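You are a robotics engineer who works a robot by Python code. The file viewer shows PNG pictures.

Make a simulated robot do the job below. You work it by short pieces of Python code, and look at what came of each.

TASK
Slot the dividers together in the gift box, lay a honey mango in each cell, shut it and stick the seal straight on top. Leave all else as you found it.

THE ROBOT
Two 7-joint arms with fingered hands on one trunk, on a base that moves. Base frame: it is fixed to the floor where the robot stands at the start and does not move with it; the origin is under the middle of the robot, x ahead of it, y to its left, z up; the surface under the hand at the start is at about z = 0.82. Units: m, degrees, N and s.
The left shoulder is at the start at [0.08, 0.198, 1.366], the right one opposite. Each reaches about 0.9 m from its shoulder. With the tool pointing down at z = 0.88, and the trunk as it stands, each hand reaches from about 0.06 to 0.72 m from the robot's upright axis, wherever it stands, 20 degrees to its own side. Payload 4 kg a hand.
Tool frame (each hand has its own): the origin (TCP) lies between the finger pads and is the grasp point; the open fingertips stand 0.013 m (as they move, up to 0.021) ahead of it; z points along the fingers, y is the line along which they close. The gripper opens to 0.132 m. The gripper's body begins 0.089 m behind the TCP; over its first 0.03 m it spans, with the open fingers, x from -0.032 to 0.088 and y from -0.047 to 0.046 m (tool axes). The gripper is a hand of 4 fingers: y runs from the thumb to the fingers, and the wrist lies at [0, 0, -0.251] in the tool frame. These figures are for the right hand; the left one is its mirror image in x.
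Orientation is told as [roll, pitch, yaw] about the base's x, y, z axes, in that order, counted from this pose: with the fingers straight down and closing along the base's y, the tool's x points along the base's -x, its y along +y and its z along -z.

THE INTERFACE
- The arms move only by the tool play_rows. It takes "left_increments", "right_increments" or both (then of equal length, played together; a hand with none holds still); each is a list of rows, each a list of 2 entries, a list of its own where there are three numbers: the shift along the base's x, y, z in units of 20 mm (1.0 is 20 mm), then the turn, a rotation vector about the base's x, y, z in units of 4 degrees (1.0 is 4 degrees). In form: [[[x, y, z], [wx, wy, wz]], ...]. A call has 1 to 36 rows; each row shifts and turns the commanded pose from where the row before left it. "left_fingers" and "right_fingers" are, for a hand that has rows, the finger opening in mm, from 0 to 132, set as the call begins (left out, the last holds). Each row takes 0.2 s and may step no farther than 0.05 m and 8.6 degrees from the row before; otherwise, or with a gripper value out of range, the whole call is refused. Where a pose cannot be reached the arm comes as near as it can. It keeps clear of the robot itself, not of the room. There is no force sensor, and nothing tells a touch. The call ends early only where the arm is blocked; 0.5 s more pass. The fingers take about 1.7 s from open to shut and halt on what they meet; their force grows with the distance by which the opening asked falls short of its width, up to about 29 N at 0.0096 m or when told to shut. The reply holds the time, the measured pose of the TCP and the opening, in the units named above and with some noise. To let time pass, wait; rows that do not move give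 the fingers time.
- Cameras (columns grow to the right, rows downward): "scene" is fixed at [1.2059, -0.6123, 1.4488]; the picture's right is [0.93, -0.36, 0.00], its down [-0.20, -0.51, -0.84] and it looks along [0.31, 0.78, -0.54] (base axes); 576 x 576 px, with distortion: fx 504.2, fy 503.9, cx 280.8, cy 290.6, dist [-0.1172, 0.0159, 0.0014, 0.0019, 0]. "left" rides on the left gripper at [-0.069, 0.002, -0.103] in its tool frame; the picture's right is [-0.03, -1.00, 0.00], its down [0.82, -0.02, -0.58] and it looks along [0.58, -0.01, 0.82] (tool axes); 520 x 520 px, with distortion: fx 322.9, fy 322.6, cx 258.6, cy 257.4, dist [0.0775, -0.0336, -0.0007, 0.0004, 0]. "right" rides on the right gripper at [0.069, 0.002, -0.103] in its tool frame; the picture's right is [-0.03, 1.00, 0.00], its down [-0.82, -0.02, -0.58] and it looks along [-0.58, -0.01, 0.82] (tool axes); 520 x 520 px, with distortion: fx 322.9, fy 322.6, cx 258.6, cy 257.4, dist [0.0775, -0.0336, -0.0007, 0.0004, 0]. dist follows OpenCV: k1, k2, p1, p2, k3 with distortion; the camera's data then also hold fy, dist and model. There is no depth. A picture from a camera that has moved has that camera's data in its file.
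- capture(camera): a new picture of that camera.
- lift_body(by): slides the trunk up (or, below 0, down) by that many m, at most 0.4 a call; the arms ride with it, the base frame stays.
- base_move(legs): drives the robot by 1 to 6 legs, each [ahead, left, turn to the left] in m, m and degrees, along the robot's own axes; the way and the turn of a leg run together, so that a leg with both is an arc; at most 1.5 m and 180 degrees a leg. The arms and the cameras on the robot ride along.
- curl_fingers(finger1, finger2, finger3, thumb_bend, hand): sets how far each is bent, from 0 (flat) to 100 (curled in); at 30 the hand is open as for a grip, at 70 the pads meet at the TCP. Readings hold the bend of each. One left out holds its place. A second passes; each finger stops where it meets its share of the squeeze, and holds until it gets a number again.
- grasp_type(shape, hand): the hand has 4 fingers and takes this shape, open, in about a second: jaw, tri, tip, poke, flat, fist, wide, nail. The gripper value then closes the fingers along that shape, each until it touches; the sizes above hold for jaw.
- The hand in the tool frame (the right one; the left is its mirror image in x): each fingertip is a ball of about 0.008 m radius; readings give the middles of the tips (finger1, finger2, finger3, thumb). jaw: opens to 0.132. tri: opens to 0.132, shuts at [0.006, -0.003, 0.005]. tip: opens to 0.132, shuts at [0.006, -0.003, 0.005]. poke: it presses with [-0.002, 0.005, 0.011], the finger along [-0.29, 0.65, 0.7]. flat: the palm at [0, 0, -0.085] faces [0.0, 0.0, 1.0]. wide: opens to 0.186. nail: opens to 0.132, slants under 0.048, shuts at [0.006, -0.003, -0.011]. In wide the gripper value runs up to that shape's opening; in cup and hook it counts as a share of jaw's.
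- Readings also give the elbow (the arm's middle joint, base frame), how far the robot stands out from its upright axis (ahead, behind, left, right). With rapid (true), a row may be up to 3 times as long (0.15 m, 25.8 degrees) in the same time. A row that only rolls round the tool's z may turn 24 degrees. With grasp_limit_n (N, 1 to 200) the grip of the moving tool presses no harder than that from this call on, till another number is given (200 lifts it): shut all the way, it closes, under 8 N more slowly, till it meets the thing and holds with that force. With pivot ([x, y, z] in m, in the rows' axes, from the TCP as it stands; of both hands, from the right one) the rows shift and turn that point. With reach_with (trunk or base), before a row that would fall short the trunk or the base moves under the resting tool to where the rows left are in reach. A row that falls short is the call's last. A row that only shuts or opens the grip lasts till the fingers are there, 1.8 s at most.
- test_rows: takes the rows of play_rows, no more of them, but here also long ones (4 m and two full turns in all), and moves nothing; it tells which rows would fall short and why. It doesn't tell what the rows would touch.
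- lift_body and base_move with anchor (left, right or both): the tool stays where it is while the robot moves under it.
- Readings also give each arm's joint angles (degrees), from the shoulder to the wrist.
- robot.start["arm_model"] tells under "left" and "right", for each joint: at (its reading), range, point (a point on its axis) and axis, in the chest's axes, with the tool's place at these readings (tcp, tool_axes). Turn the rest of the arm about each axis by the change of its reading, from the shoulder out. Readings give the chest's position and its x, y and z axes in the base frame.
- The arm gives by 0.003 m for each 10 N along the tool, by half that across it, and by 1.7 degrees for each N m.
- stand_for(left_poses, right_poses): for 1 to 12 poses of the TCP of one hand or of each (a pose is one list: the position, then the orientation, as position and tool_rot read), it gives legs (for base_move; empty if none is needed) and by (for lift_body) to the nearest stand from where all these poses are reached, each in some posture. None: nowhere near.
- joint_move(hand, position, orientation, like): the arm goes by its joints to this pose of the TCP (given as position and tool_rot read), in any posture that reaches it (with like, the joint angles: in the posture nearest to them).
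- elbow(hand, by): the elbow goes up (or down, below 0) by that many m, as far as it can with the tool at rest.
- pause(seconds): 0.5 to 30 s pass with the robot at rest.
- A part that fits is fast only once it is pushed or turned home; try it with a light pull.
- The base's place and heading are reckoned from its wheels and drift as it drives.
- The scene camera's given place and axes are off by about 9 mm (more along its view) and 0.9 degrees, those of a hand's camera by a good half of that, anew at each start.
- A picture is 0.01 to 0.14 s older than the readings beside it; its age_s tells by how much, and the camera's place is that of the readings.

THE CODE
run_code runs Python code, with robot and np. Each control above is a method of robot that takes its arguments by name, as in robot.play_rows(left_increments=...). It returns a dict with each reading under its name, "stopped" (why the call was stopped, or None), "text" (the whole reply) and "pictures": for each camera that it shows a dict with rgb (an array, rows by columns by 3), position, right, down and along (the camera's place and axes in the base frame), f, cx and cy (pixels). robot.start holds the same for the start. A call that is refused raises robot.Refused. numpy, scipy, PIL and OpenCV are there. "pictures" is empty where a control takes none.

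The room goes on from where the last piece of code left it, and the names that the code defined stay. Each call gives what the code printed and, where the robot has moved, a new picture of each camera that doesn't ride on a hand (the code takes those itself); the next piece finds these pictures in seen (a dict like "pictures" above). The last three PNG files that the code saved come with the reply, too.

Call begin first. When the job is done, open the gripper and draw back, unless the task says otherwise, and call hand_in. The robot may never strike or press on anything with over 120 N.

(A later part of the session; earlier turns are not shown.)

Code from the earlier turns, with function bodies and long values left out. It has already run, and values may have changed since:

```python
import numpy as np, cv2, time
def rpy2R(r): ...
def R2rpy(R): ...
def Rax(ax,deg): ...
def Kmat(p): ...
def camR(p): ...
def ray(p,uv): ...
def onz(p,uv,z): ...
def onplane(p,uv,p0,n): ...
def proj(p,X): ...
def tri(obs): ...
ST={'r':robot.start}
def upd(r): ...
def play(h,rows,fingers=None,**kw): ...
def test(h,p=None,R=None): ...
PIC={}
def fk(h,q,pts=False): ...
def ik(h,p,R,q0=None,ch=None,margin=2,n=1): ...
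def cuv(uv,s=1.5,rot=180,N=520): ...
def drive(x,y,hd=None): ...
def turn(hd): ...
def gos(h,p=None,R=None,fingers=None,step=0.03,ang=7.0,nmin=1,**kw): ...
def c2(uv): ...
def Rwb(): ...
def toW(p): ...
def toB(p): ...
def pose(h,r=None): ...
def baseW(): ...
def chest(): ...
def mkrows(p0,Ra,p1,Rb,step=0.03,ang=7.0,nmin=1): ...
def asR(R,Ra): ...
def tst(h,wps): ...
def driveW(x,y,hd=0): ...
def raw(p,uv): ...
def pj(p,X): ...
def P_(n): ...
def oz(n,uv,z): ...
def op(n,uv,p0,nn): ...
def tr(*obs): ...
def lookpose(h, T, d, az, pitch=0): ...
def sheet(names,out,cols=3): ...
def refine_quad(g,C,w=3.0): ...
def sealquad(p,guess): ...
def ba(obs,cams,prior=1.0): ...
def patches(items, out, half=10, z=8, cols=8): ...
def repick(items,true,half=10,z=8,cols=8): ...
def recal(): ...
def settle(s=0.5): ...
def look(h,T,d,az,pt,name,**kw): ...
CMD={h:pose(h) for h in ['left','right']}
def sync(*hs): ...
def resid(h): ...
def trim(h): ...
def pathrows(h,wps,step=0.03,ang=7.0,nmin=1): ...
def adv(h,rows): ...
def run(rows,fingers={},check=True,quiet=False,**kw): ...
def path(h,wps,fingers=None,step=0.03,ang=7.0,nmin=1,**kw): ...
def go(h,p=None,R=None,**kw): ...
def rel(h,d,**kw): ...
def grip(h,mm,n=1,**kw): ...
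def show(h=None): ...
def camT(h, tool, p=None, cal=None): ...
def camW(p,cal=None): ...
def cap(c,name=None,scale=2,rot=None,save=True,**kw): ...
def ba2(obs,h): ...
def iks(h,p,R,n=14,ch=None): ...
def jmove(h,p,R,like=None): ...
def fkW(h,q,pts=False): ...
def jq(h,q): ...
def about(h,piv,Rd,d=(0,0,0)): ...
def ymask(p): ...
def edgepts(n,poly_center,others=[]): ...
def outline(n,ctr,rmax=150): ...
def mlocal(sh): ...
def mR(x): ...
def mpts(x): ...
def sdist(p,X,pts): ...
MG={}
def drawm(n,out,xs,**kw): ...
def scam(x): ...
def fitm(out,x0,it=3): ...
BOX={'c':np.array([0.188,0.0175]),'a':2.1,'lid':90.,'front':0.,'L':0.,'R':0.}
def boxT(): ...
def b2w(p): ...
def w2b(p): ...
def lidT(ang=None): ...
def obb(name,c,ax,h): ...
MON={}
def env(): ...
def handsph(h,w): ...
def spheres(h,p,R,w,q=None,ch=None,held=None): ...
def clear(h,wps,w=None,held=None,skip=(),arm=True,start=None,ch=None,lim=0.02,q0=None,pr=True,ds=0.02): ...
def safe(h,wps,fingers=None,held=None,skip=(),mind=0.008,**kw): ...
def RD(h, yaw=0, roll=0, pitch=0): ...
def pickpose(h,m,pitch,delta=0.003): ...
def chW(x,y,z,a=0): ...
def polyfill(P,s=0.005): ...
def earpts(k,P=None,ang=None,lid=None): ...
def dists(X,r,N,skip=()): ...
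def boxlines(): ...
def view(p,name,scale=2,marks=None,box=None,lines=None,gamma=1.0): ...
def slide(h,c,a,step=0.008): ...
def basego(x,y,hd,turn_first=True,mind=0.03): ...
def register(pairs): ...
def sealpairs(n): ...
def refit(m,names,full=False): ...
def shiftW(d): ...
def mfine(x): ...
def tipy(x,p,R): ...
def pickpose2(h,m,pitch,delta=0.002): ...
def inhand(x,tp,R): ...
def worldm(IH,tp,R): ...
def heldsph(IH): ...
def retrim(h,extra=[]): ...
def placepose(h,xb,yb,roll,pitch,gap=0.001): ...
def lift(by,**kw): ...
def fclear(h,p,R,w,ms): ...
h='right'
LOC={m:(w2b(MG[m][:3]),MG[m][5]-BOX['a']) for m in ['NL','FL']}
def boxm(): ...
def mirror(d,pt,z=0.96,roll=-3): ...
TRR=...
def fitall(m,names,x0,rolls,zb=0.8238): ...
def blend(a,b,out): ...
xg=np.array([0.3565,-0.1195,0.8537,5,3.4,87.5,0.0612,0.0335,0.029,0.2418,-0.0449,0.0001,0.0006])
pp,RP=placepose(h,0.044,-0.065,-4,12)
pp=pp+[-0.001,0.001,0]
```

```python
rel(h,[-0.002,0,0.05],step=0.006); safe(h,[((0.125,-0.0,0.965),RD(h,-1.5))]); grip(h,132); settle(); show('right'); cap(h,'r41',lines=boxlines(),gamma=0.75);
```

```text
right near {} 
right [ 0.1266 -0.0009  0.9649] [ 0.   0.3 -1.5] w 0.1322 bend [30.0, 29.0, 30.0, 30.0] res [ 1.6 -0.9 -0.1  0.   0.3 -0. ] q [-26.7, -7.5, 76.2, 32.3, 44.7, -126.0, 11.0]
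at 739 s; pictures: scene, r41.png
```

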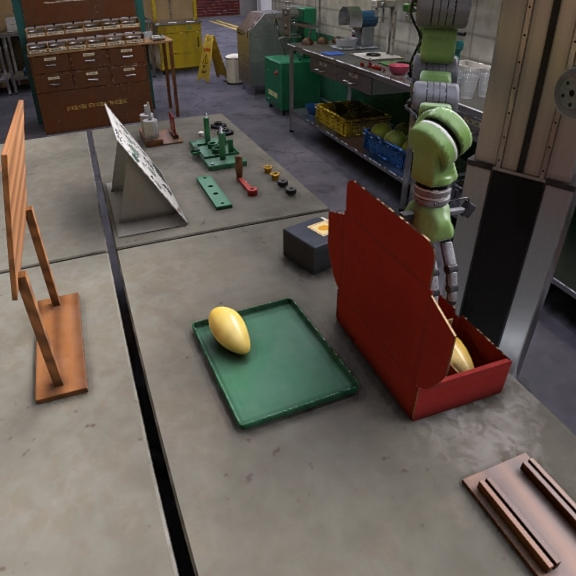

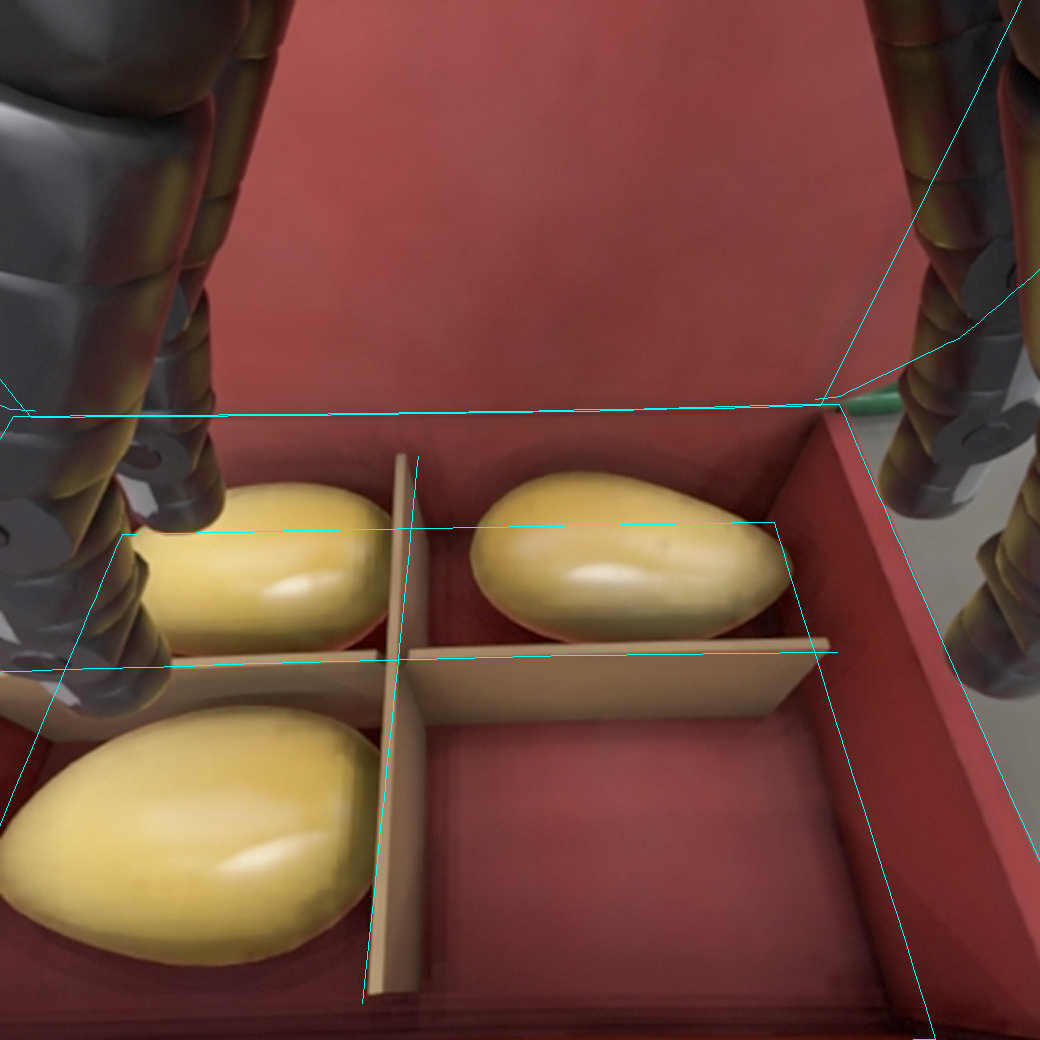

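```python
for uv,z in [((822,412),.894),((1039,1000),.894),((401,455),.8825),((376,992),.8825),((827,643),.8825),((175,663),.8825),((393,654),.8825),((600,523),.8225),((600,1010),.8225),((880,1000),.8225),((420,990),.8225)]: print(uv,w2b(oz('r41',uv,z)))
x0=xg.copy(); x0[:3]=b2w([0.047,-0.073,0.853]); x0[3:6]=[0,-6,88]
MG['NR']=fitall('NR',['r41'],x0,(-20,),zb=0.8225); P=w2b(mfine(MG['NR'])); print(P.min(0),P.max(0)); MON['NR']=mpts(MG['NR'])
for m in ['NL','FL']:
    xx=refit(m,['r41']); P=w2b(mfine(xx)); print(m,P.min(0),P.max(0))
drawm('r41','r41',[MG['NR']],gamma=0.8); print(MG['FR'])
```

```text
(822, 412) [ 0.0877 -0.1406  0.894 ]
(1039, 1000) [-0.0817 -0.1357  0.894 ]
(401, 455) [0.0813 0.0129 0.8825]
(376, 992) [-0.0786  0.0037  0.8825]
(827, 643) [ 0.0031 -0.1222  0.8825]
(175, 663) [0.001  0.0719 0.8825]
(393, 654) [0.0019 0.0083 0.8825]
(600, 523) [ 0.0907 -0.0678  0.8225]
(600, 1010) [-0.0839 -0.0516  0.8225]
(880, 1000) [-0.0822 -0.1339  0.8225]
(420, 990) [-0.0782  0.0017  0.8225]
-20 2.38 [ 0.1923 -0.0385  0.8514 -4.1248 -3.4586 83.4074  0.0613  0.0332  0.0288  0.2343 -0.0276 -0.0011  0.0006]
[ 0.0186 -0.1342  0.8224] [ 0.0871 -0.0122  0.8819]
NL moved mm [-0.   1.  -0.1] ang [ 27.2  -8.9 -88. ] shape [ 0.0597  0.035   0.0278  0.3199 -0.0376 -0.0029  0.0004] n [33]
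NL [-0.0711  0.0094  0.8238] [-0.0012  0.1276  0.8863]
FL moved mm [4.6 4.5 0.3] ang [ 44.3  -6.7 -85.8] shape [ 0.0642  0.031   0.0272  0.1294 -0.0298 -0.0067 -0.0015] n [25]
FL [0.0213 0.0071 0.8241] [0.0808 0.1343 0.8838]
[  0.4491  -0.1189   0.8541  20.9575 -10.5942 -80.8337   0.0605   0.0328   0.0276   0.2104   0.0027  -0.0016  -0.0007]
at 739 s; pictures: r41.png
```

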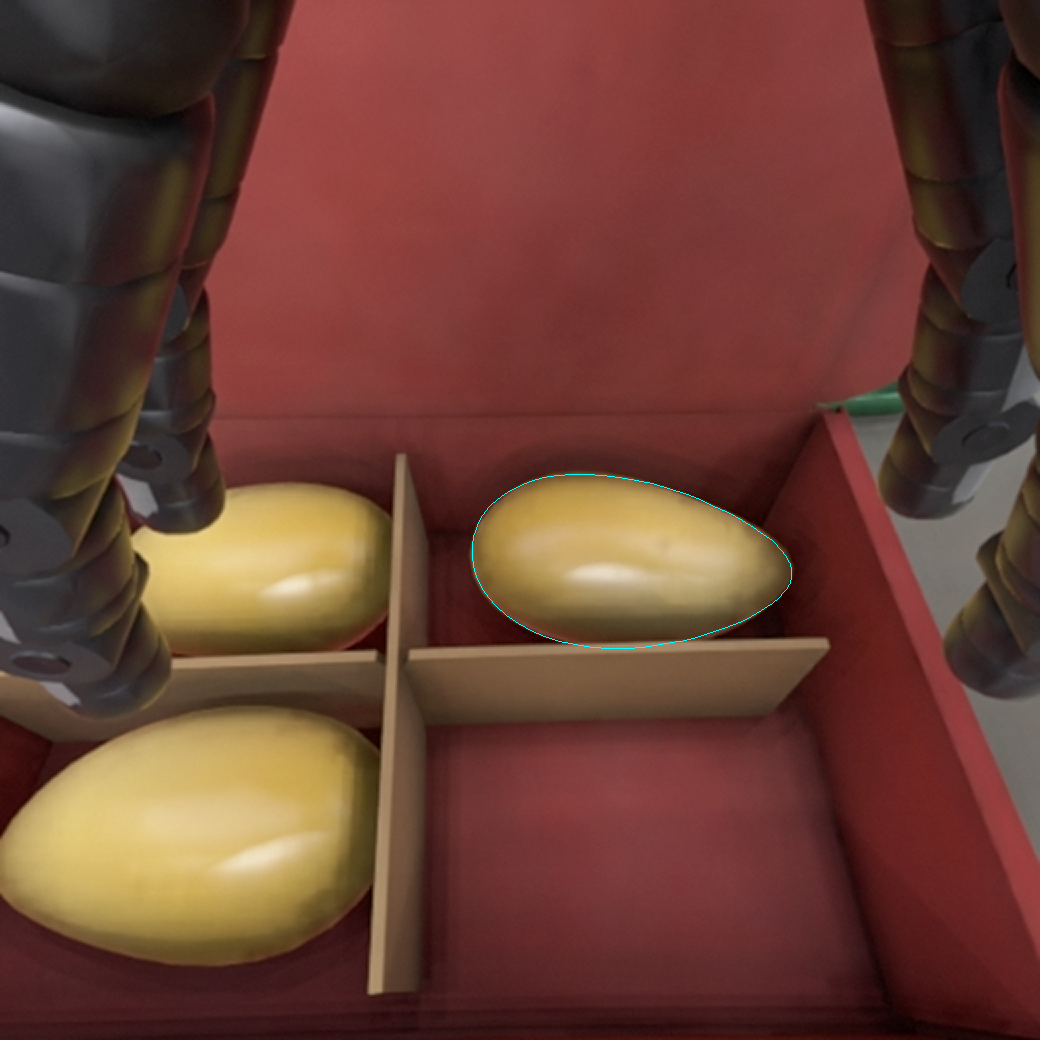

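```python
safe(h,[((0.095,-0.075,0.965),RD(h,-1.5,0,-4))]); settle(); cap(h,'r42',lines=boxlines(),gamma=0.75)
def pick3(m,roll,pitch,delta,dy=0):
    p,R=pickpose2(h,m,pitch,delta); e=mR(MG[m])[:,0]; y=e*np.sign(e[1]); r0=-np.degrees(np.arcsin(y[2]))
    ax=np.cross(R[:,1],[0,0,1.]); ax/=np.linalg.norm(ax); Rd=Rax(ax,-(roll-r0)); mid=p+R[:,2]*0.005; R=Rd@R
    return mid-R[:,2]*0.005+R[:,1]*dy,R
pF,RF=pick3('FR',6,8,-0.006); print(pF,R2rpy(RF))
c0,C0=chest()
for dz in (0,-0.03,-0.05,-0.07):
    for pt in (6,10):
        pF,RF=pick3('FR',6,pt,-0.006); print(dz,pt,end=' '); o=clear(h,[(pF+[0,0,0.085],RF),(pF,RF)],112,start=((0.36,-0.22,0.96),RD(h,5,0,0)),ch=(c0+[0,0,dz],C0),lim=0.04,skip=('tray','table','FR')); print(np.round(o[2]))
```

```text
right near {} 
tips y [ 0.0604 -0.0604  0.0604 -0.0604] adj [ 0.2479 -0.338   0.1367]
[ 0.4483 -0.122   0.8532] [-6.0397 -7.9813  9.8703]
tips y [ 0.0603 -0.0603  0.0603 -0.0603] adj [ 0.2703 -0.3518  0.1388]
0 6 right near {'front': (29, 'forearm', 1)} IK miss 0.022
[  2.  64. -12.  19.  11. -70. -51.]
tips y [ 0.0604 -0.0604  0.0604 -0.0604] adj [ 0.2144 -0.3296  0.1323]
0 10 right near {'front': (25, 'forearm', 1)} IK miss 0.013
[  2.  64. -12.  19.   9. -68. -50.]
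tips y [ 0.0603 -0.0603  0.0603 -0.0603] adj [ 0.2703 -0.3518  0.1388]
-0.03 6 right near {'front': (28, 'forearm', 1)} IK miss 0.013
[  2.  67. -12.  19.  14. -77. -49.]
tips y [ 0.0604 -0.0604  0.0604 -0.0604] adj [ 0.2144 -0.3296  0.1323]
-0.03 10 right near {'front': (24, 'forearm', 1)} IK miss 0.005
[  1.  67. -12.  19.  12. -76. -48.]
tips y [ 0.0603 -0.0603  0.0603 -0.0603] adj [ 0.2703 -0.3518  0.1388]
-0.05 6 right near {'front': (28, 'forearm', 1)} IK miss 0.009
[  2.  69. -12.  19.  15. -81. -48.]
tips y [ 0.0604 -0.0604  0.0604 -0.0604] adj [ 0.2144 -0.3296  0.1323]
-0.05 10 right near {'front': (23, 'forearm', 1)} 
[  1.  68. -12.  19.  13. -80. -47.]
tips y [ 0.0603 -0.0603  0.0603 -0.0603] adj [ 0.2703 -0.3518  0.1388]
-0.07 6 right near {'front': (27, 'forearm', 1)} IK miss 0.005
[  2.  71. -12.  19.  17. -85. -46.]
tips y [ 0.0604 -0.0604  0.0604 -0.0604] adj [ 0.2144 -0.3296  0.1323]
-0.07 10 right near {'lid': (35, 'forearm', 1), 'front': (23, 'forearm', 1), 'earR': (29, 'forearm', 1)} 
[  1.  56.   5.  21.  17. -89. -45.]
at 741 s; pictures: scene, r42.png
```

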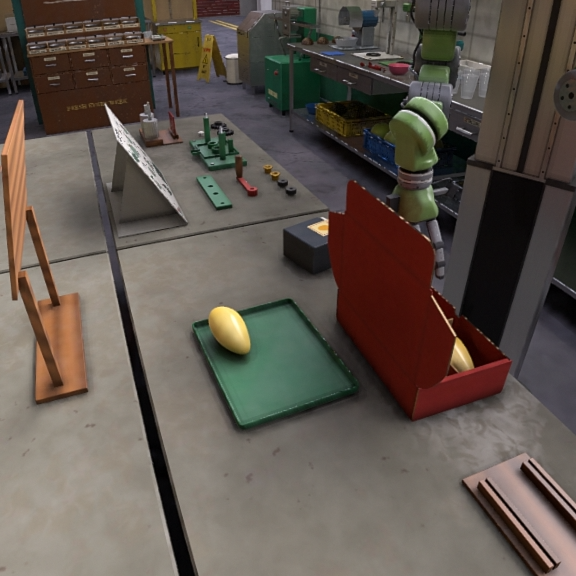

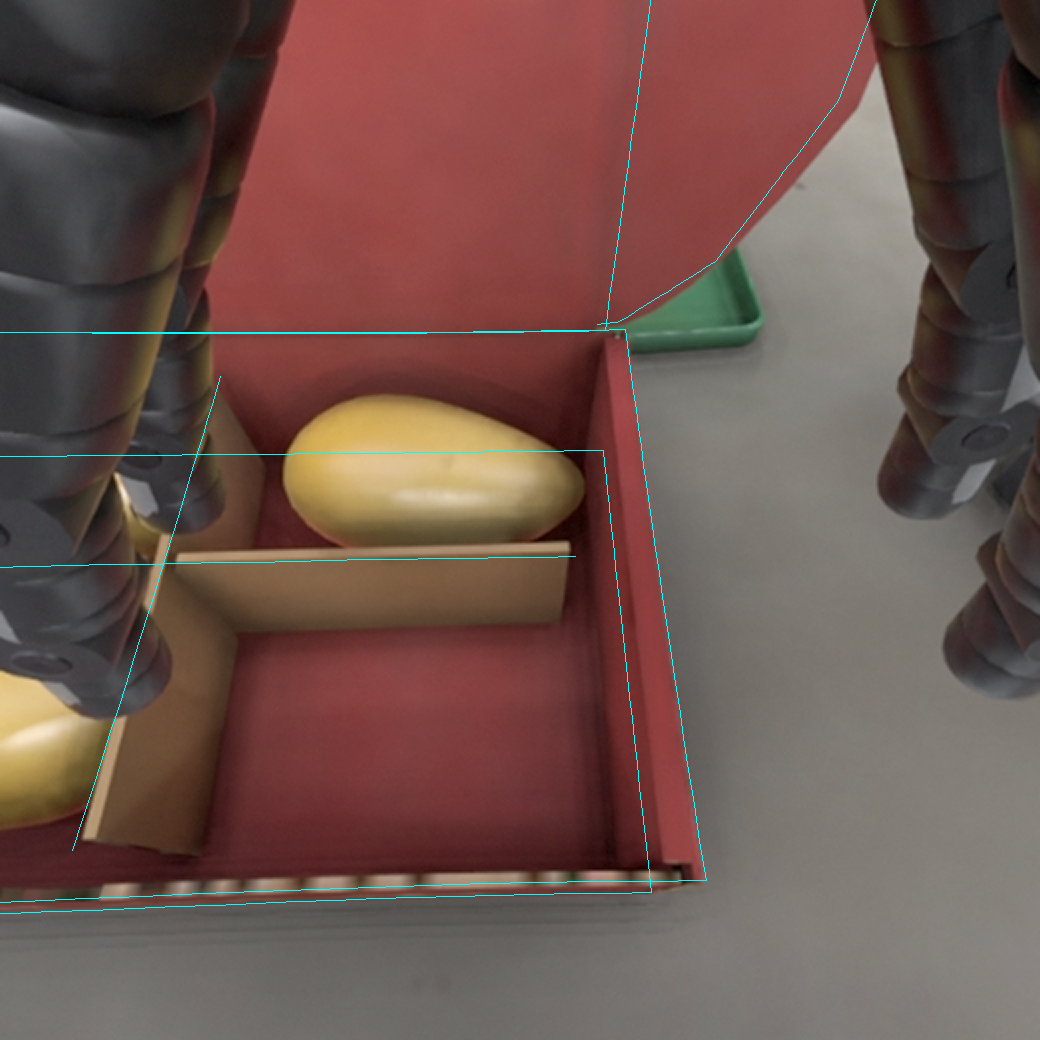

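```python
BOX.update(c=np.array([0.1422,0.0368]),a=-1.6,cross=(0.002,0.0065))
LOC['NR']=(w2b(MG['NR'][:3]),MG['NR'][5]-BOX['a'])
grip(h,114)
safe(h,TRR[::-1][:4]+[((0.36,-0.23,0.98),RD(h,5,0,3))]); 
lift(-0.07,anchor='right')
pF,RF=pick3('FR',6,12,-0.006); W2=[(pF-RF[:,2]*0.08,RF),(pF,RF)]
print(tst(h,W2)); o=clear(h,W2,114,lim=0.04,skip=('tray',)); print(np.round(o[2]))
```

```text
right near {} 
left [-0.318   0.3633  0.948 ] [ -0.2   0.  -98.5] w 0.0601 bend [52.0, 52.0, 52.0, 52.0] res [ 0.3  2.7  0.  -0.2 -0.2 -0.1] q [61.3, -27.6, 90.9, 45.0, 52.7, -138.7, -45.2]
right [ 0.3607 -0.2311  0.9772] [ 0.1 -2.8  5. ] w 0.1138 bend [35.0, 35.0, 36.0, 36.0] res [ 0.7 -1.1  0.   0.1  0.2 -0. ] q [11.9, 10.8, 63.8, 36.2, 52.3, -138.3, -26.0]
baseW [-0.2994 -0.2365 28.3671] trunk [-0.739, 0.101] t 749.0
tips y [ 0.0604 -0.0604  0.0604 -0.0604] adj [ 0.1891 -0.3236  0.1286]
every row is in reach
right near {'table': (10, 'finger', 1), 'lid': (33, 'forearm', 1), 'front': (15, 'forearm', 1), 'FR': (2, 'finger', 1), 'earR': (27, 'forearm', 1)} 
[  1.  52.   8.  22.  15. -86. -45.]
at 749 s; pictures: scene
```

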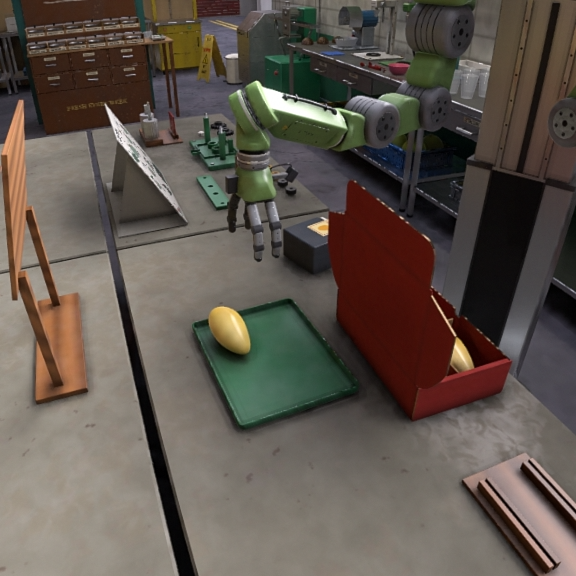

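```python
safe(h,W2[:1],step=0.02); settle(); show('right'); cap(h,'r43',save=False)
x0=MG['FR'].copy(); x0[:6]=[0.449,-0.119,0.854,20,-10,-80.8]
MG['FR']=fitall('FR',['r43','r30','r23'][:2],x0,(20,)); drawm('r43','r43',[MG['FR']],gamma=0.8); cap('scene','s43',box=(380,120,900,640));
```

```text
right near {'front': (15, 'forearm', 0)} 
right [ 0.4305 -0.1172  0.9305] [ -6.1 -12.   10.3] w 0.1138 bend [35.0, 35.0, 36.0, 36.0] res [-0.1 -0.7 -0.5  0.  -0.  -0. ] q [0.0, 36.4, 32.3, 31.1, 25.9, -109.7, -36.7]
20 1.86 [  0.448   -0.1175   0.8555  25.8174 -15.1485 -84.8865   0.0608   0.0323   0.0291   0.2089   0.0023  -0.0016  -0.0025]
at 752 s; pictures: scene, r43.png, s43.png
```

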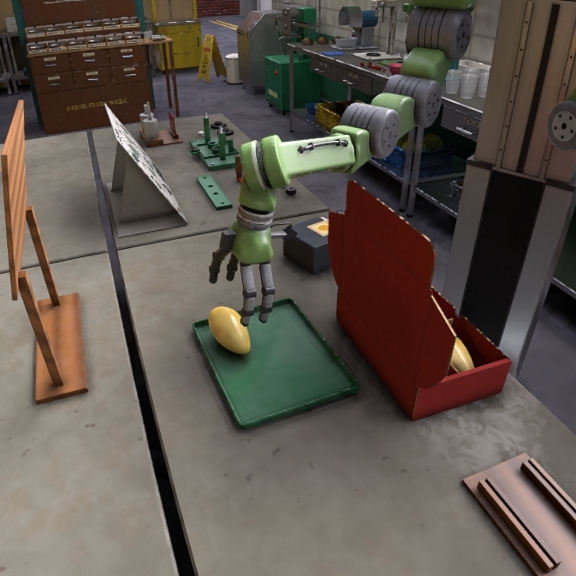

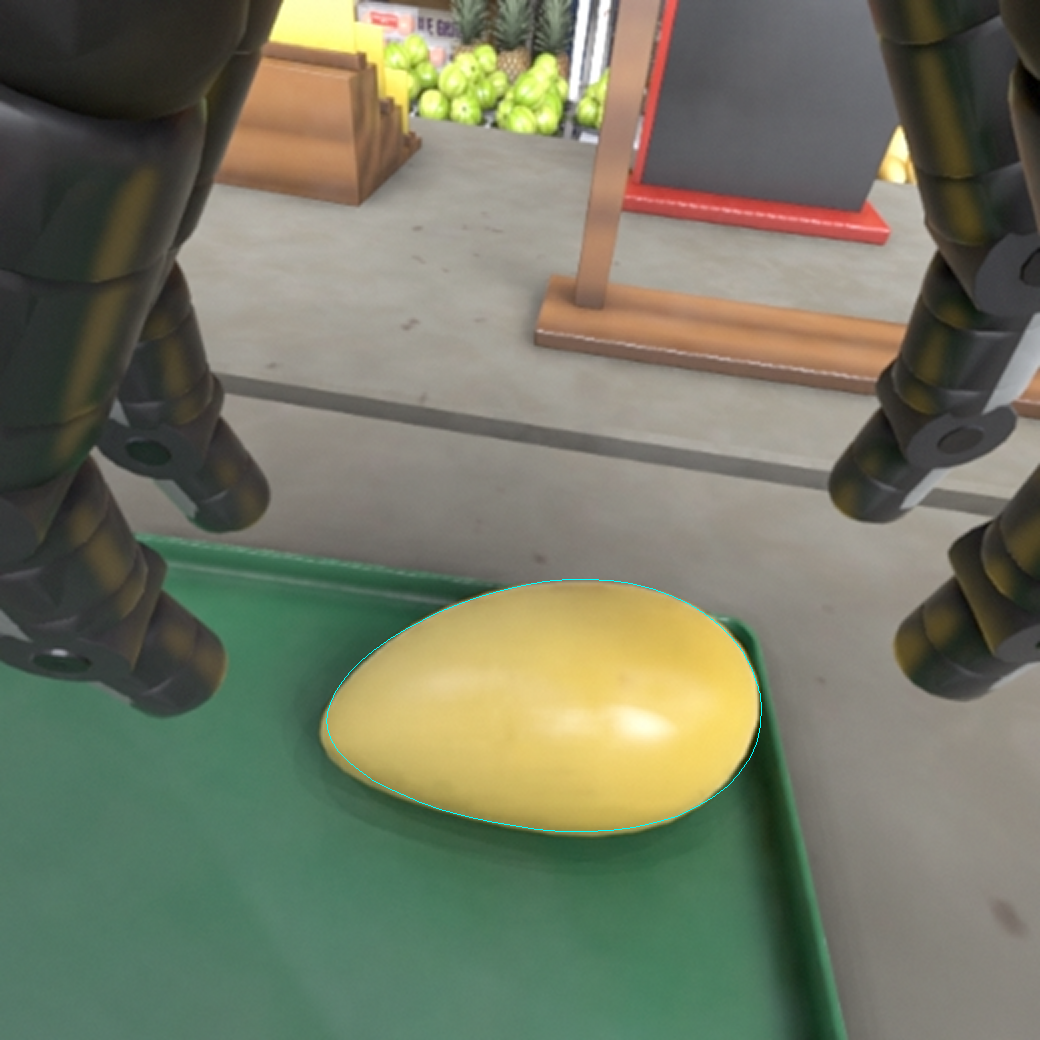

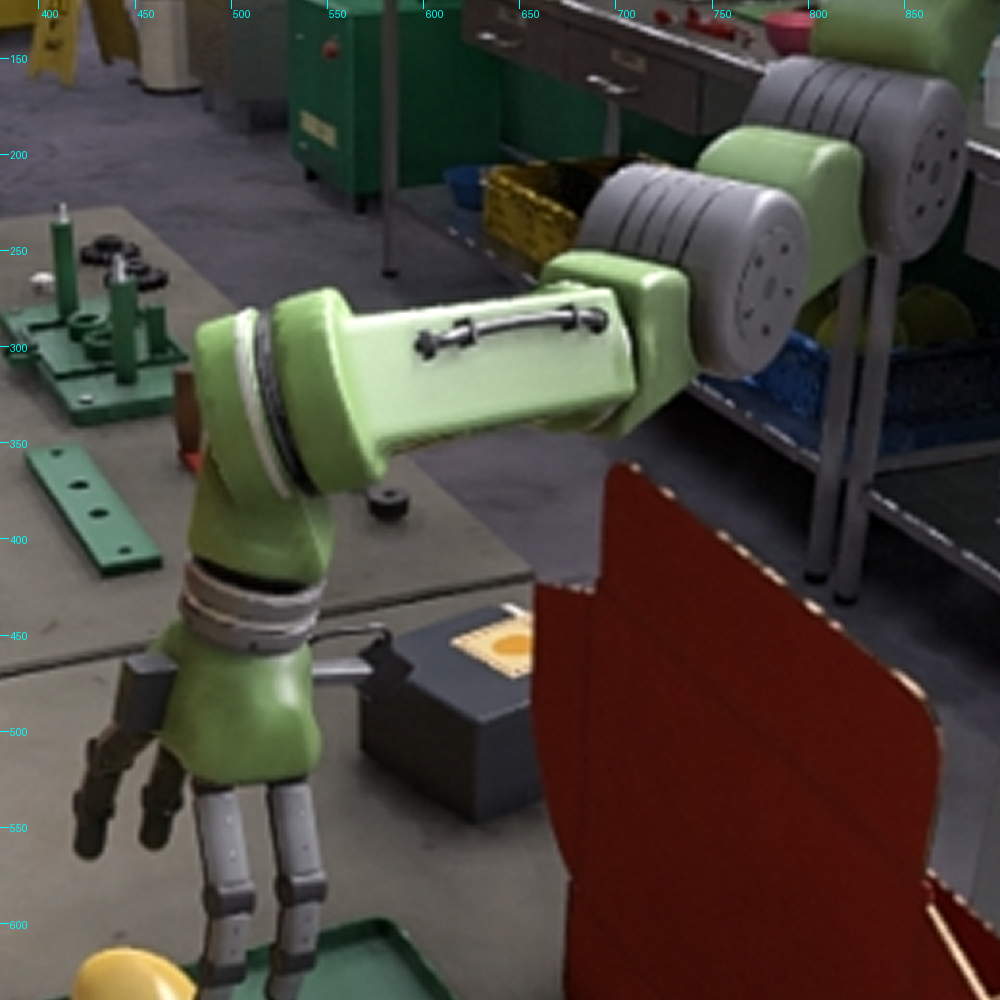

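```python
MG['FR']=fitall('FR',['r43','r30','r17','r23','r9'],x0,(20,)); MON['FR']=mpts(MG['FR'])
pF,RF=pick3('FR',6,12,-0.006,dy=0.001); print(pF,R2rpy(RF)); X,r,N=spheres(h,pF,RF,114); print(X[np.argsort(X[:,2])[:2]],fclear(h,pF,RF,114,['FR']))
W2=[(pF-RF[:,2]*0.07,RF),(pF-RF[:,2]*0.03,RF)]
safe(h,W2,skip=('FR',),step=0.012); safe(h,[(pF,RF)],skip=('FR','tray'),step=0.006); settle(); show('right')
cap(h,'r44',save=False); drawm('r44','r44',[MG['FR']],gamma=0.8)
```

```text
20 2.18 [  0.4484  -0.1185   0.8552  15.9861 -13.0434 -83.5783   0.0595   0.0327   0.0302   0.2153  -0.0078  -0.0039   0.0029]
tips y [ 0.0585 -0.0585  0.0585 -0.0585] adj [ 0.2104 -0.5872  0.3667]
[ 0.4457 -0.1214  0.854 ] [ -6.0567 -12.0174   7.3192]
[[ 0.4225 -0.0597  0.8387]
 [ 0.4214 -0.0587  0.8433]] {'FR': np.float64(2.1)}
right near {'front': (11, 'forearm', 0)} 
right near {'table': (11, 'finger', 0), 'front': (18, 'forearm', 0)} 
right [ 0.4477 -0.1205  0.8551] [ -6.2 -11.8   7.5] w 0.1138 bend [35.0, 35.0, 36.0, 36.0] res [ 1.9  0.8  1.1 -0.2  0.2  0.1] q [0.9, 47.1, 14.6, 24.5, 17.4, -92.2, -40.5]
at 756 s; pictures: scene, r44.png
```

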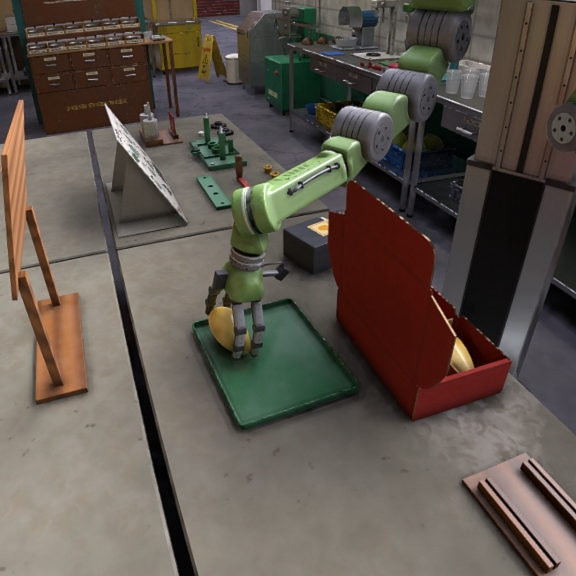

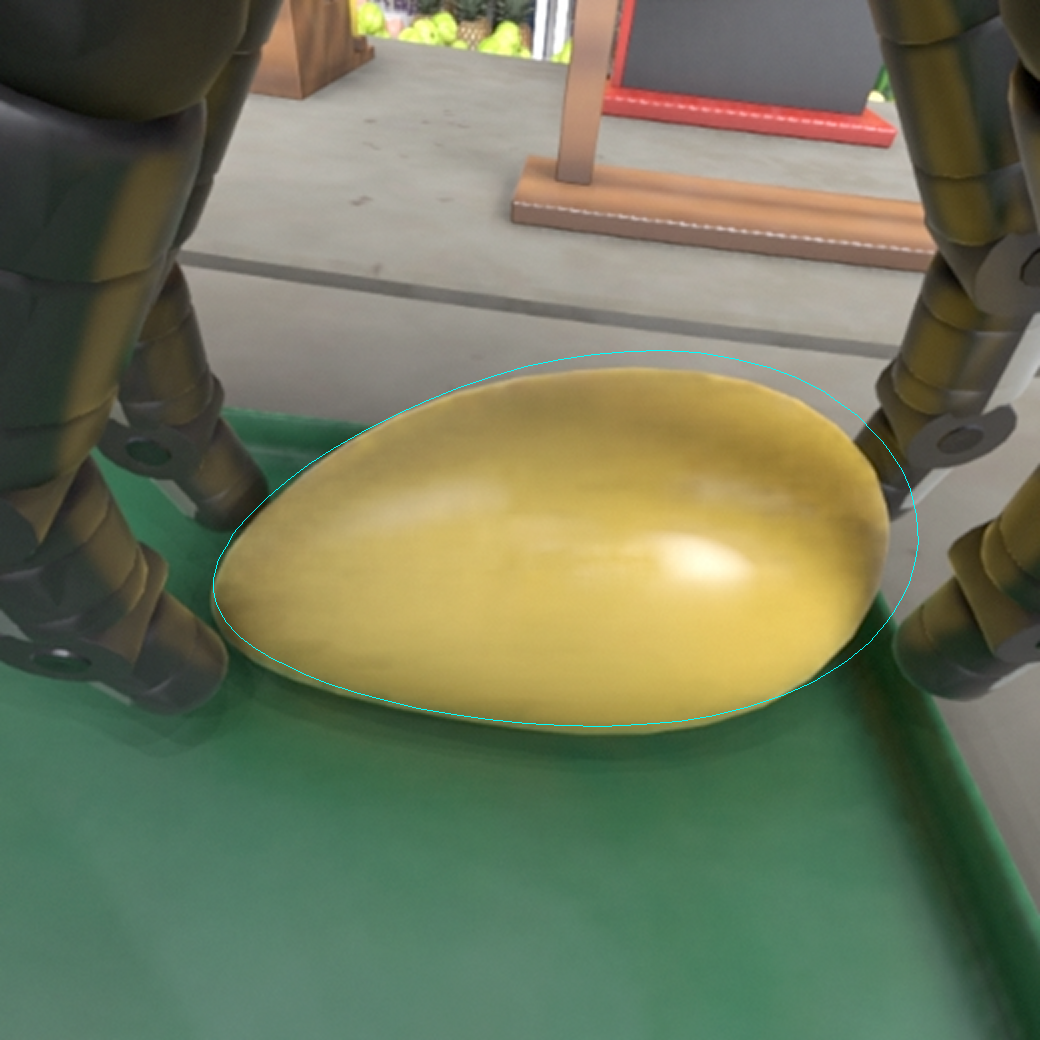

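```python
x0=MG['FR'].copy(); x0[2]=0.853; x0[4]=-9; x0[5]=-81; x0[6:]=[0.0608,0.0328,0.0285,0.21,0,-0.001,-0.001]
MG['FR']=fitall('FR',['r44','r43','r23','r17'],x0,(20,),zb=0.823); MON['FR']=mpts(MG['FR'])
pF2,RF2=pick3('FR',5,12,-0.006,dy=0.001); print(pF2,R2rpy(RF2),pF2-PIC['r44']['best'][0]); X,r,N=spheres(h,pF2,RF2,114); print(X[np.argsort(X[:,2])[:2]],fclear(h,pF2,RF2,114,['FR']))
drawm('r44','r44',[MG['FR']],gamma=0.8); drawm('r23','r23',[MG['FR']],gamma=0.8)
```

```text
20 2.71 [  0.4501  -0.1184   0.853   12.9349  -7.9022 -80.4348   0.0602   0.0336   0.029    0.2298  -0.0026  -0.0026  -0.0002]
tips y [ 0.0603 -0.0603  0.0603 -0.0603] adj [ 0.0767 -0.4971  0.2017]
[ 0.4486 -0.1206  0.8519] [ -5.0687 -11.9816  10.4209] [ 0.0022  0.0003 -0.0026]
[[ 0.4218 -0.0601  0.8377]
 [ 0.4207 -0.0593  0.8423]] {'FR': np.float64(2.7)}
at 756 s; pictures: r44.png, r23.png
```

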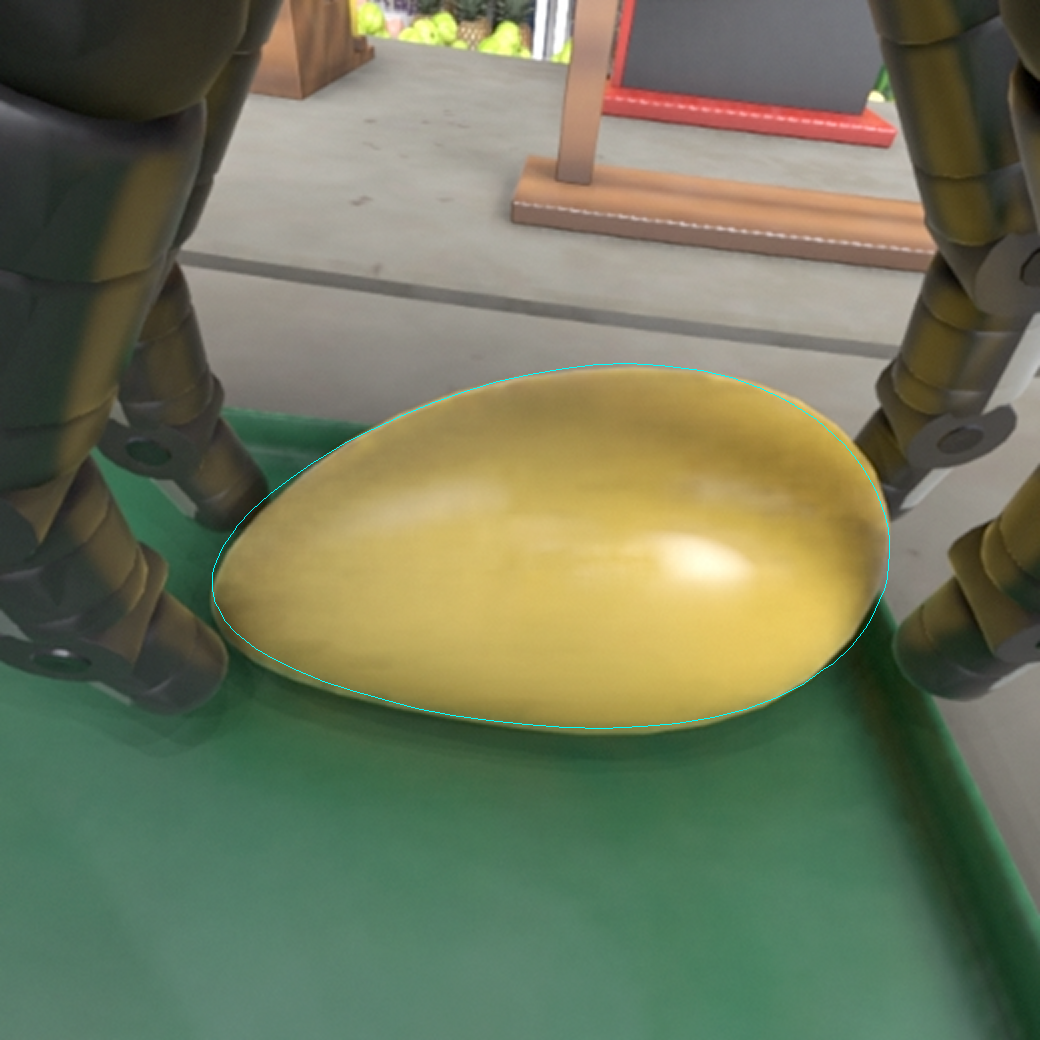

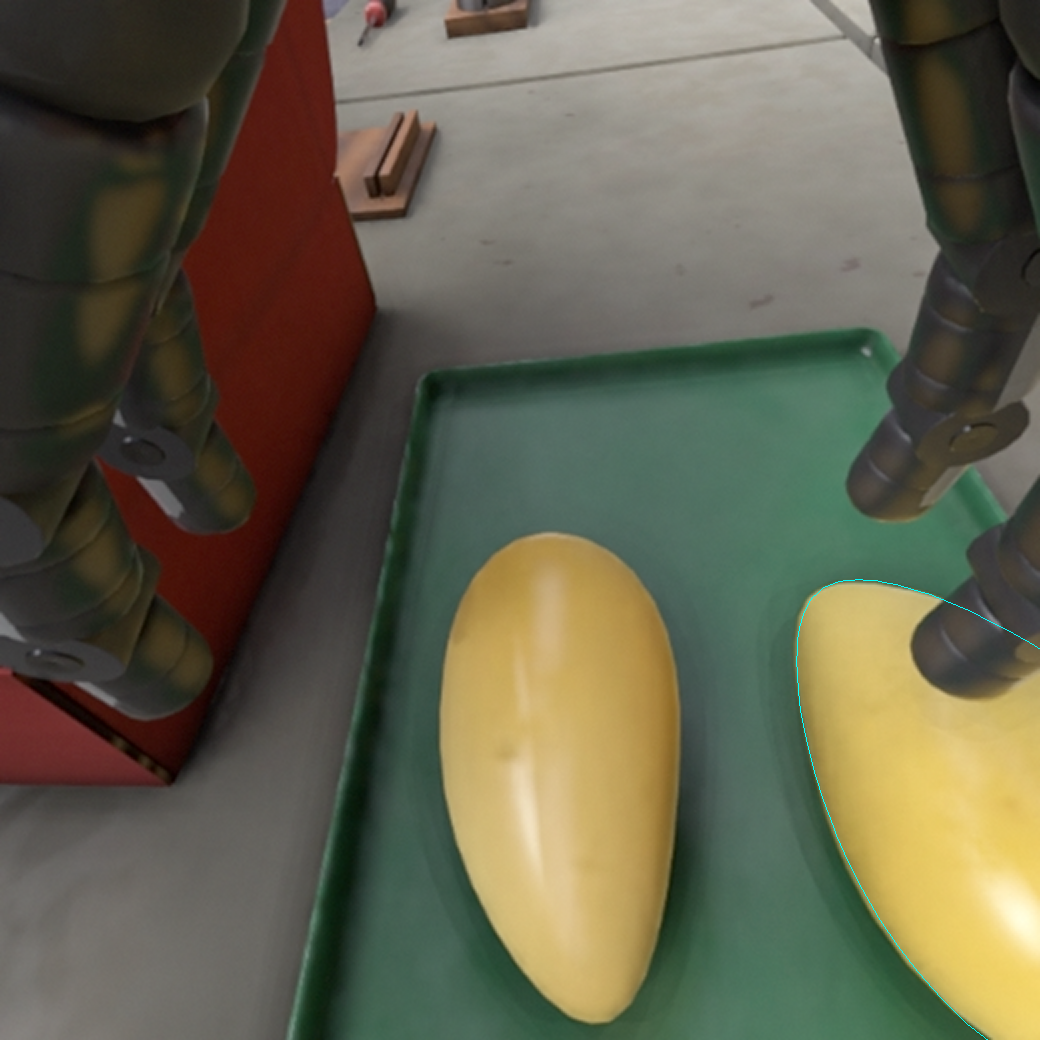

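```python
pF2=CMD[h][0]+(pF2-PIC['r44']['best'][0])
go(h,pF2,RF2,step=0.002,ang=1.5); settle(); cap(h,'r45',save=False)
for w in (100,88,80):
    grip(h,w,grasp_limit_n=12); settle(); print(w,ST['r']['right_gripper_width'],ST['r']['right_bend'])
cap(h,'r46',save=False); drawm('r46','r46',[MG['FR']],gamma=0.8)
```

```text
100 0.0993 [39.0, 39.0, 40.0, 40.0]
88 0.0894 [44.0, 42.0, 43.0, 44.0]
80 0.0852 [46.0, 44.0, 45.0, 44.0]
at 762 s; pictures: scene, r46.png
```

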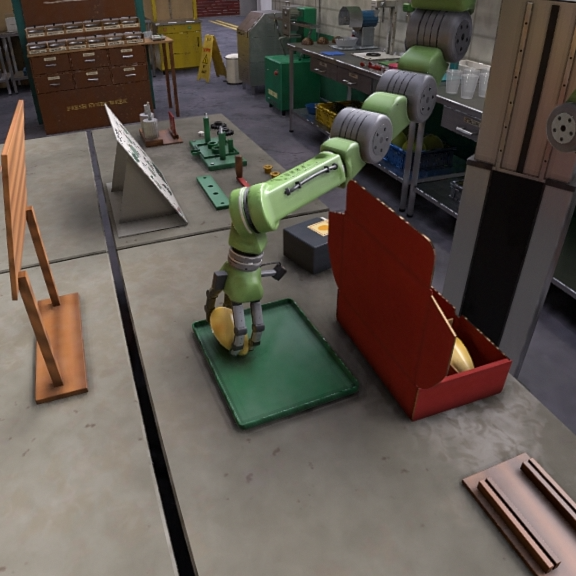

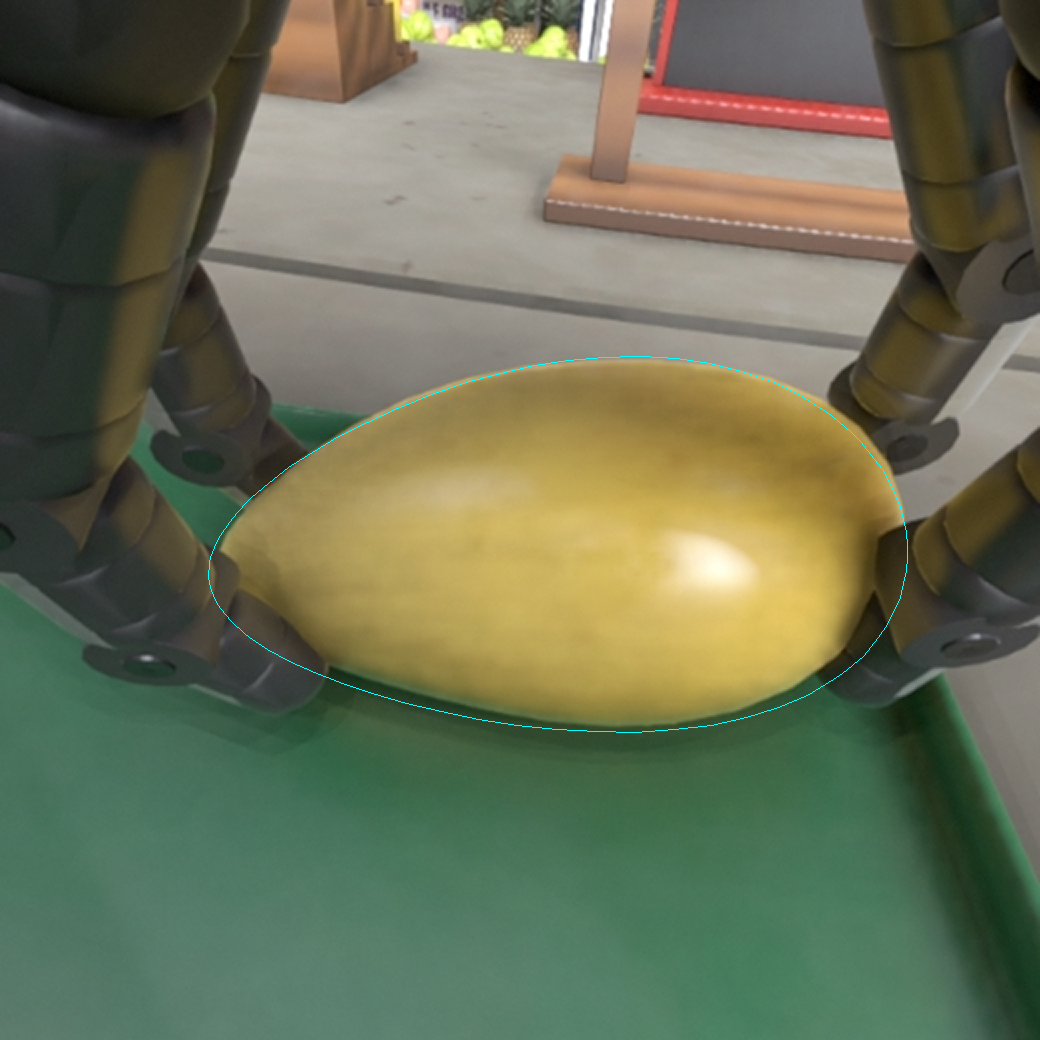

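```python
IH=inhand(MG['FR'],*PIC['r46']['best']); HS=heldsph(IH); print(IH[0],IH[1][:,0])
grip(h,74,grasp_limit_n=11)
rel(h,[0,0,0.010],step=0.002); settle(1.0); cap(h,'r47',save=False); blend('r46','r47','r47')
print(ST['r']['right_gripper_width'],ST['r']['right_bend'])
```

```text
[-0.0024  0.0024 -0.001 ] [-0.0134 -0.9986 -0.0514]
0.0855 [46.0, 43.0, 45.0, 45.0]
at 765 s; pictures: scene, r47.png
```

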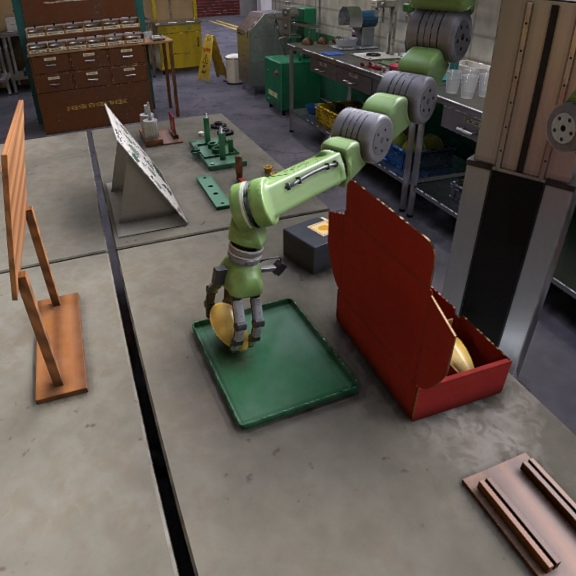

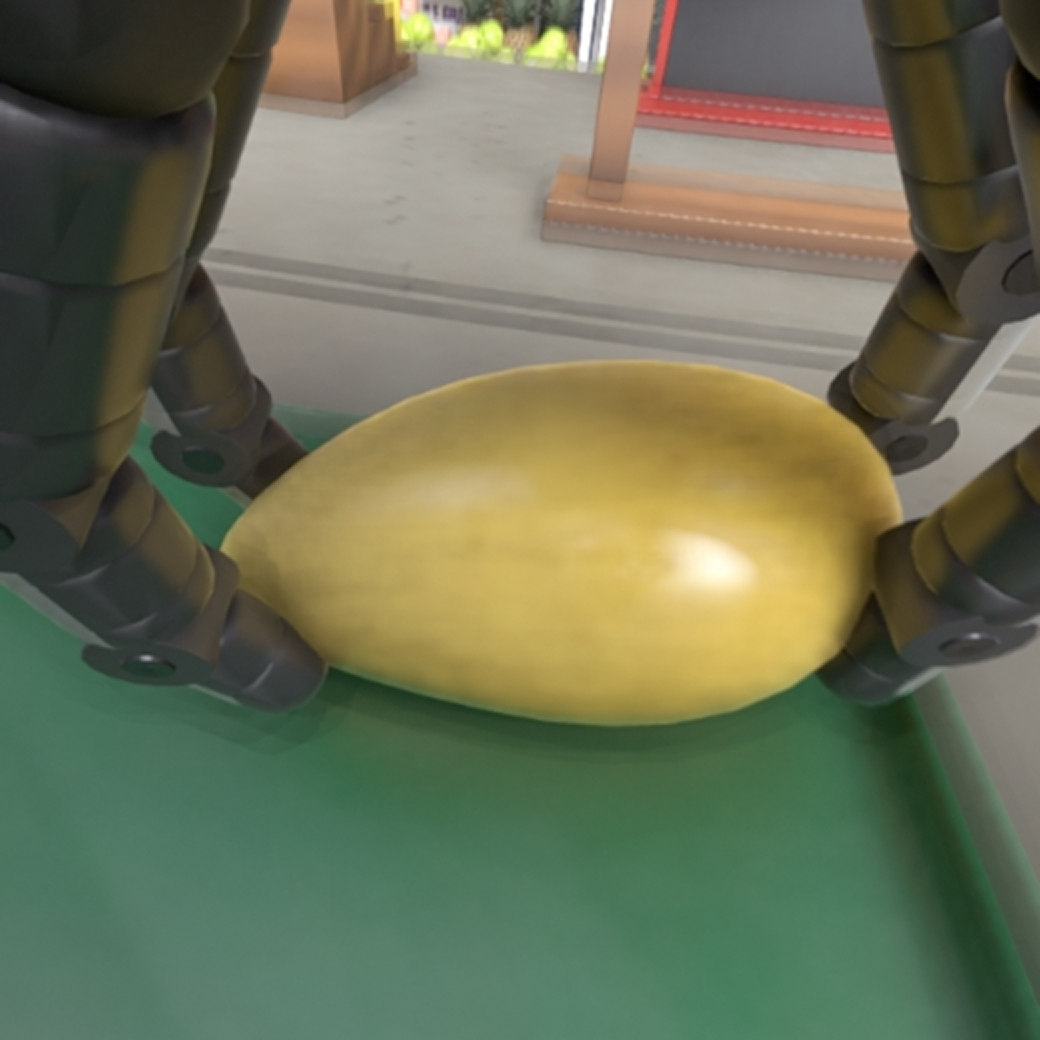

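```python
MON.pop('FR',None)
safe(h,[((0.43,-0.135,0.872),RD(h,8,2,8)),((0.375,-0.14,0.872),RD(h,3,0,0))],held=HS,skip=('tray','table'),step=0.015,ang=3)
lift(0.06,anchor='right')
for d in ([0,0,0.02],[0,0,-0.02],[0.0,0.015,0],[0,-0.015,0]): rel(h,d,step=0.03)
settle(2); cap(h,'r48',save=False); blend('r47','r48','r48'); print(ST['r']['right_gripper_width'],ST['r']['right_bend'])
BOX['cross']=(0.002,0.006)
for roll in (2,0,-3):
  for yb in (-0.065,-0.067,-0.069):
    pp,RP=placepose(h,-0.041,yb,roll,-2); print(roll,yb,end=' ')
    clear(h,[(pp+[0,0,0.09],RP),(pp,RP)],85,HS,start=(pp+[0,0,0.1],RP),skip=('table','NL','NR','FL'),ds=0.005,arm=False)
P=w2b(mfine(worldm(IH,pp,RP))); print(P.min(0),P.max(0),pp)
```

```text
right near {} 
left [-0.3175  0.3637  1.0077] [ -0.4   0.1 -98.5] w 0.0601 bend [52.0, 52.0, 52.0, 52.0] res [ 0.7  3.2  0.  -0.1  0.  -0.1] q [61.3, -28.4, 95.9, 41.9, 54.2, -140.7, -43.7]
right [ 0.3758 -0.14    0.8716] [-0.   0.1  3.1] w 0.0853 bend [46.0, 43.0, 45.0, 45.0] res [ 0.8  0.   0.  -0.   0.1  0.1] q [3.6, 32.6, 29.9, 23.4, 32.5, -103.6, -36.0]
baseW [-0.2994 -0.2365 28.3671] trunk [-0.78, 0.06] t 769.0
0.0851 [46.0, 43.0, 45.0, 45.0]
2 -0.065 right near {'wallF': (16, 'load', 1), 'wallR': (7, 'finger', 1), 'divL': (5, 'load', 1), 'divS': (1, 'finger', 1)} 
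2 -0.067 right near {'wallF': (16, 'load', 1), 'wallR': (5, 'finger', 1), 'divL': (5, 'load', 1), 'divS': (3, 'finger', 1)} 
2 -0.069 right near {'wallF': (16, 'load', 1), 'wallR': (3, 'finger', 1), 'divL': (5, 'load', 1), 'divS': (5, 'finger', 1)} 
0 -0.065 right near {'wallF': (16, 'load', 1), 'wallR': (7, 'finger', 1), 'divL': (5, 'load', 1), 'divS': (1, 'finger', 1)} 
0 -0.067 right near {'wallF': (16, 'load', 1), 'wallR': (5, 'finger', 1), 'divL': (5, 'load', 1), 'divS': (3, 'finger', 1)} 
0 -0.069 right near {'wallF': (16, 'load', 1), 'wallR': (3, 'finger', 1), 'divL': (5, 'load', 1), 'divS': (5, 'finger', 1)} 
-3 -0.065 right near {'wallF': (16, 'load', 1), 'wallR': (6, 'finger', 1), 'divL': (5, 'load', 1), 'divS': (2, 'finger', 1)} 
-3 -0.067 right near {'wallF': (16, 'load', 1), 'wallR': (4, 'finger', 1), 'divL': (5, 'load', 1), 'divS': (4, 'finger', 1)} 
-3 -0.069 right near {'wallF': (16, 'load', 1), 'wallR': (2, 'finger', 1), 'divL': (5, 'load', 1), 'divS': (6, 'finger', 1)} 
[-0.0728 -0.1272  0.8235] [-0.0039 -0.0068  0.8829] [ 0.0995 -0.0313  0.8522]
at 774 s; pictures: scene, r48.png
```

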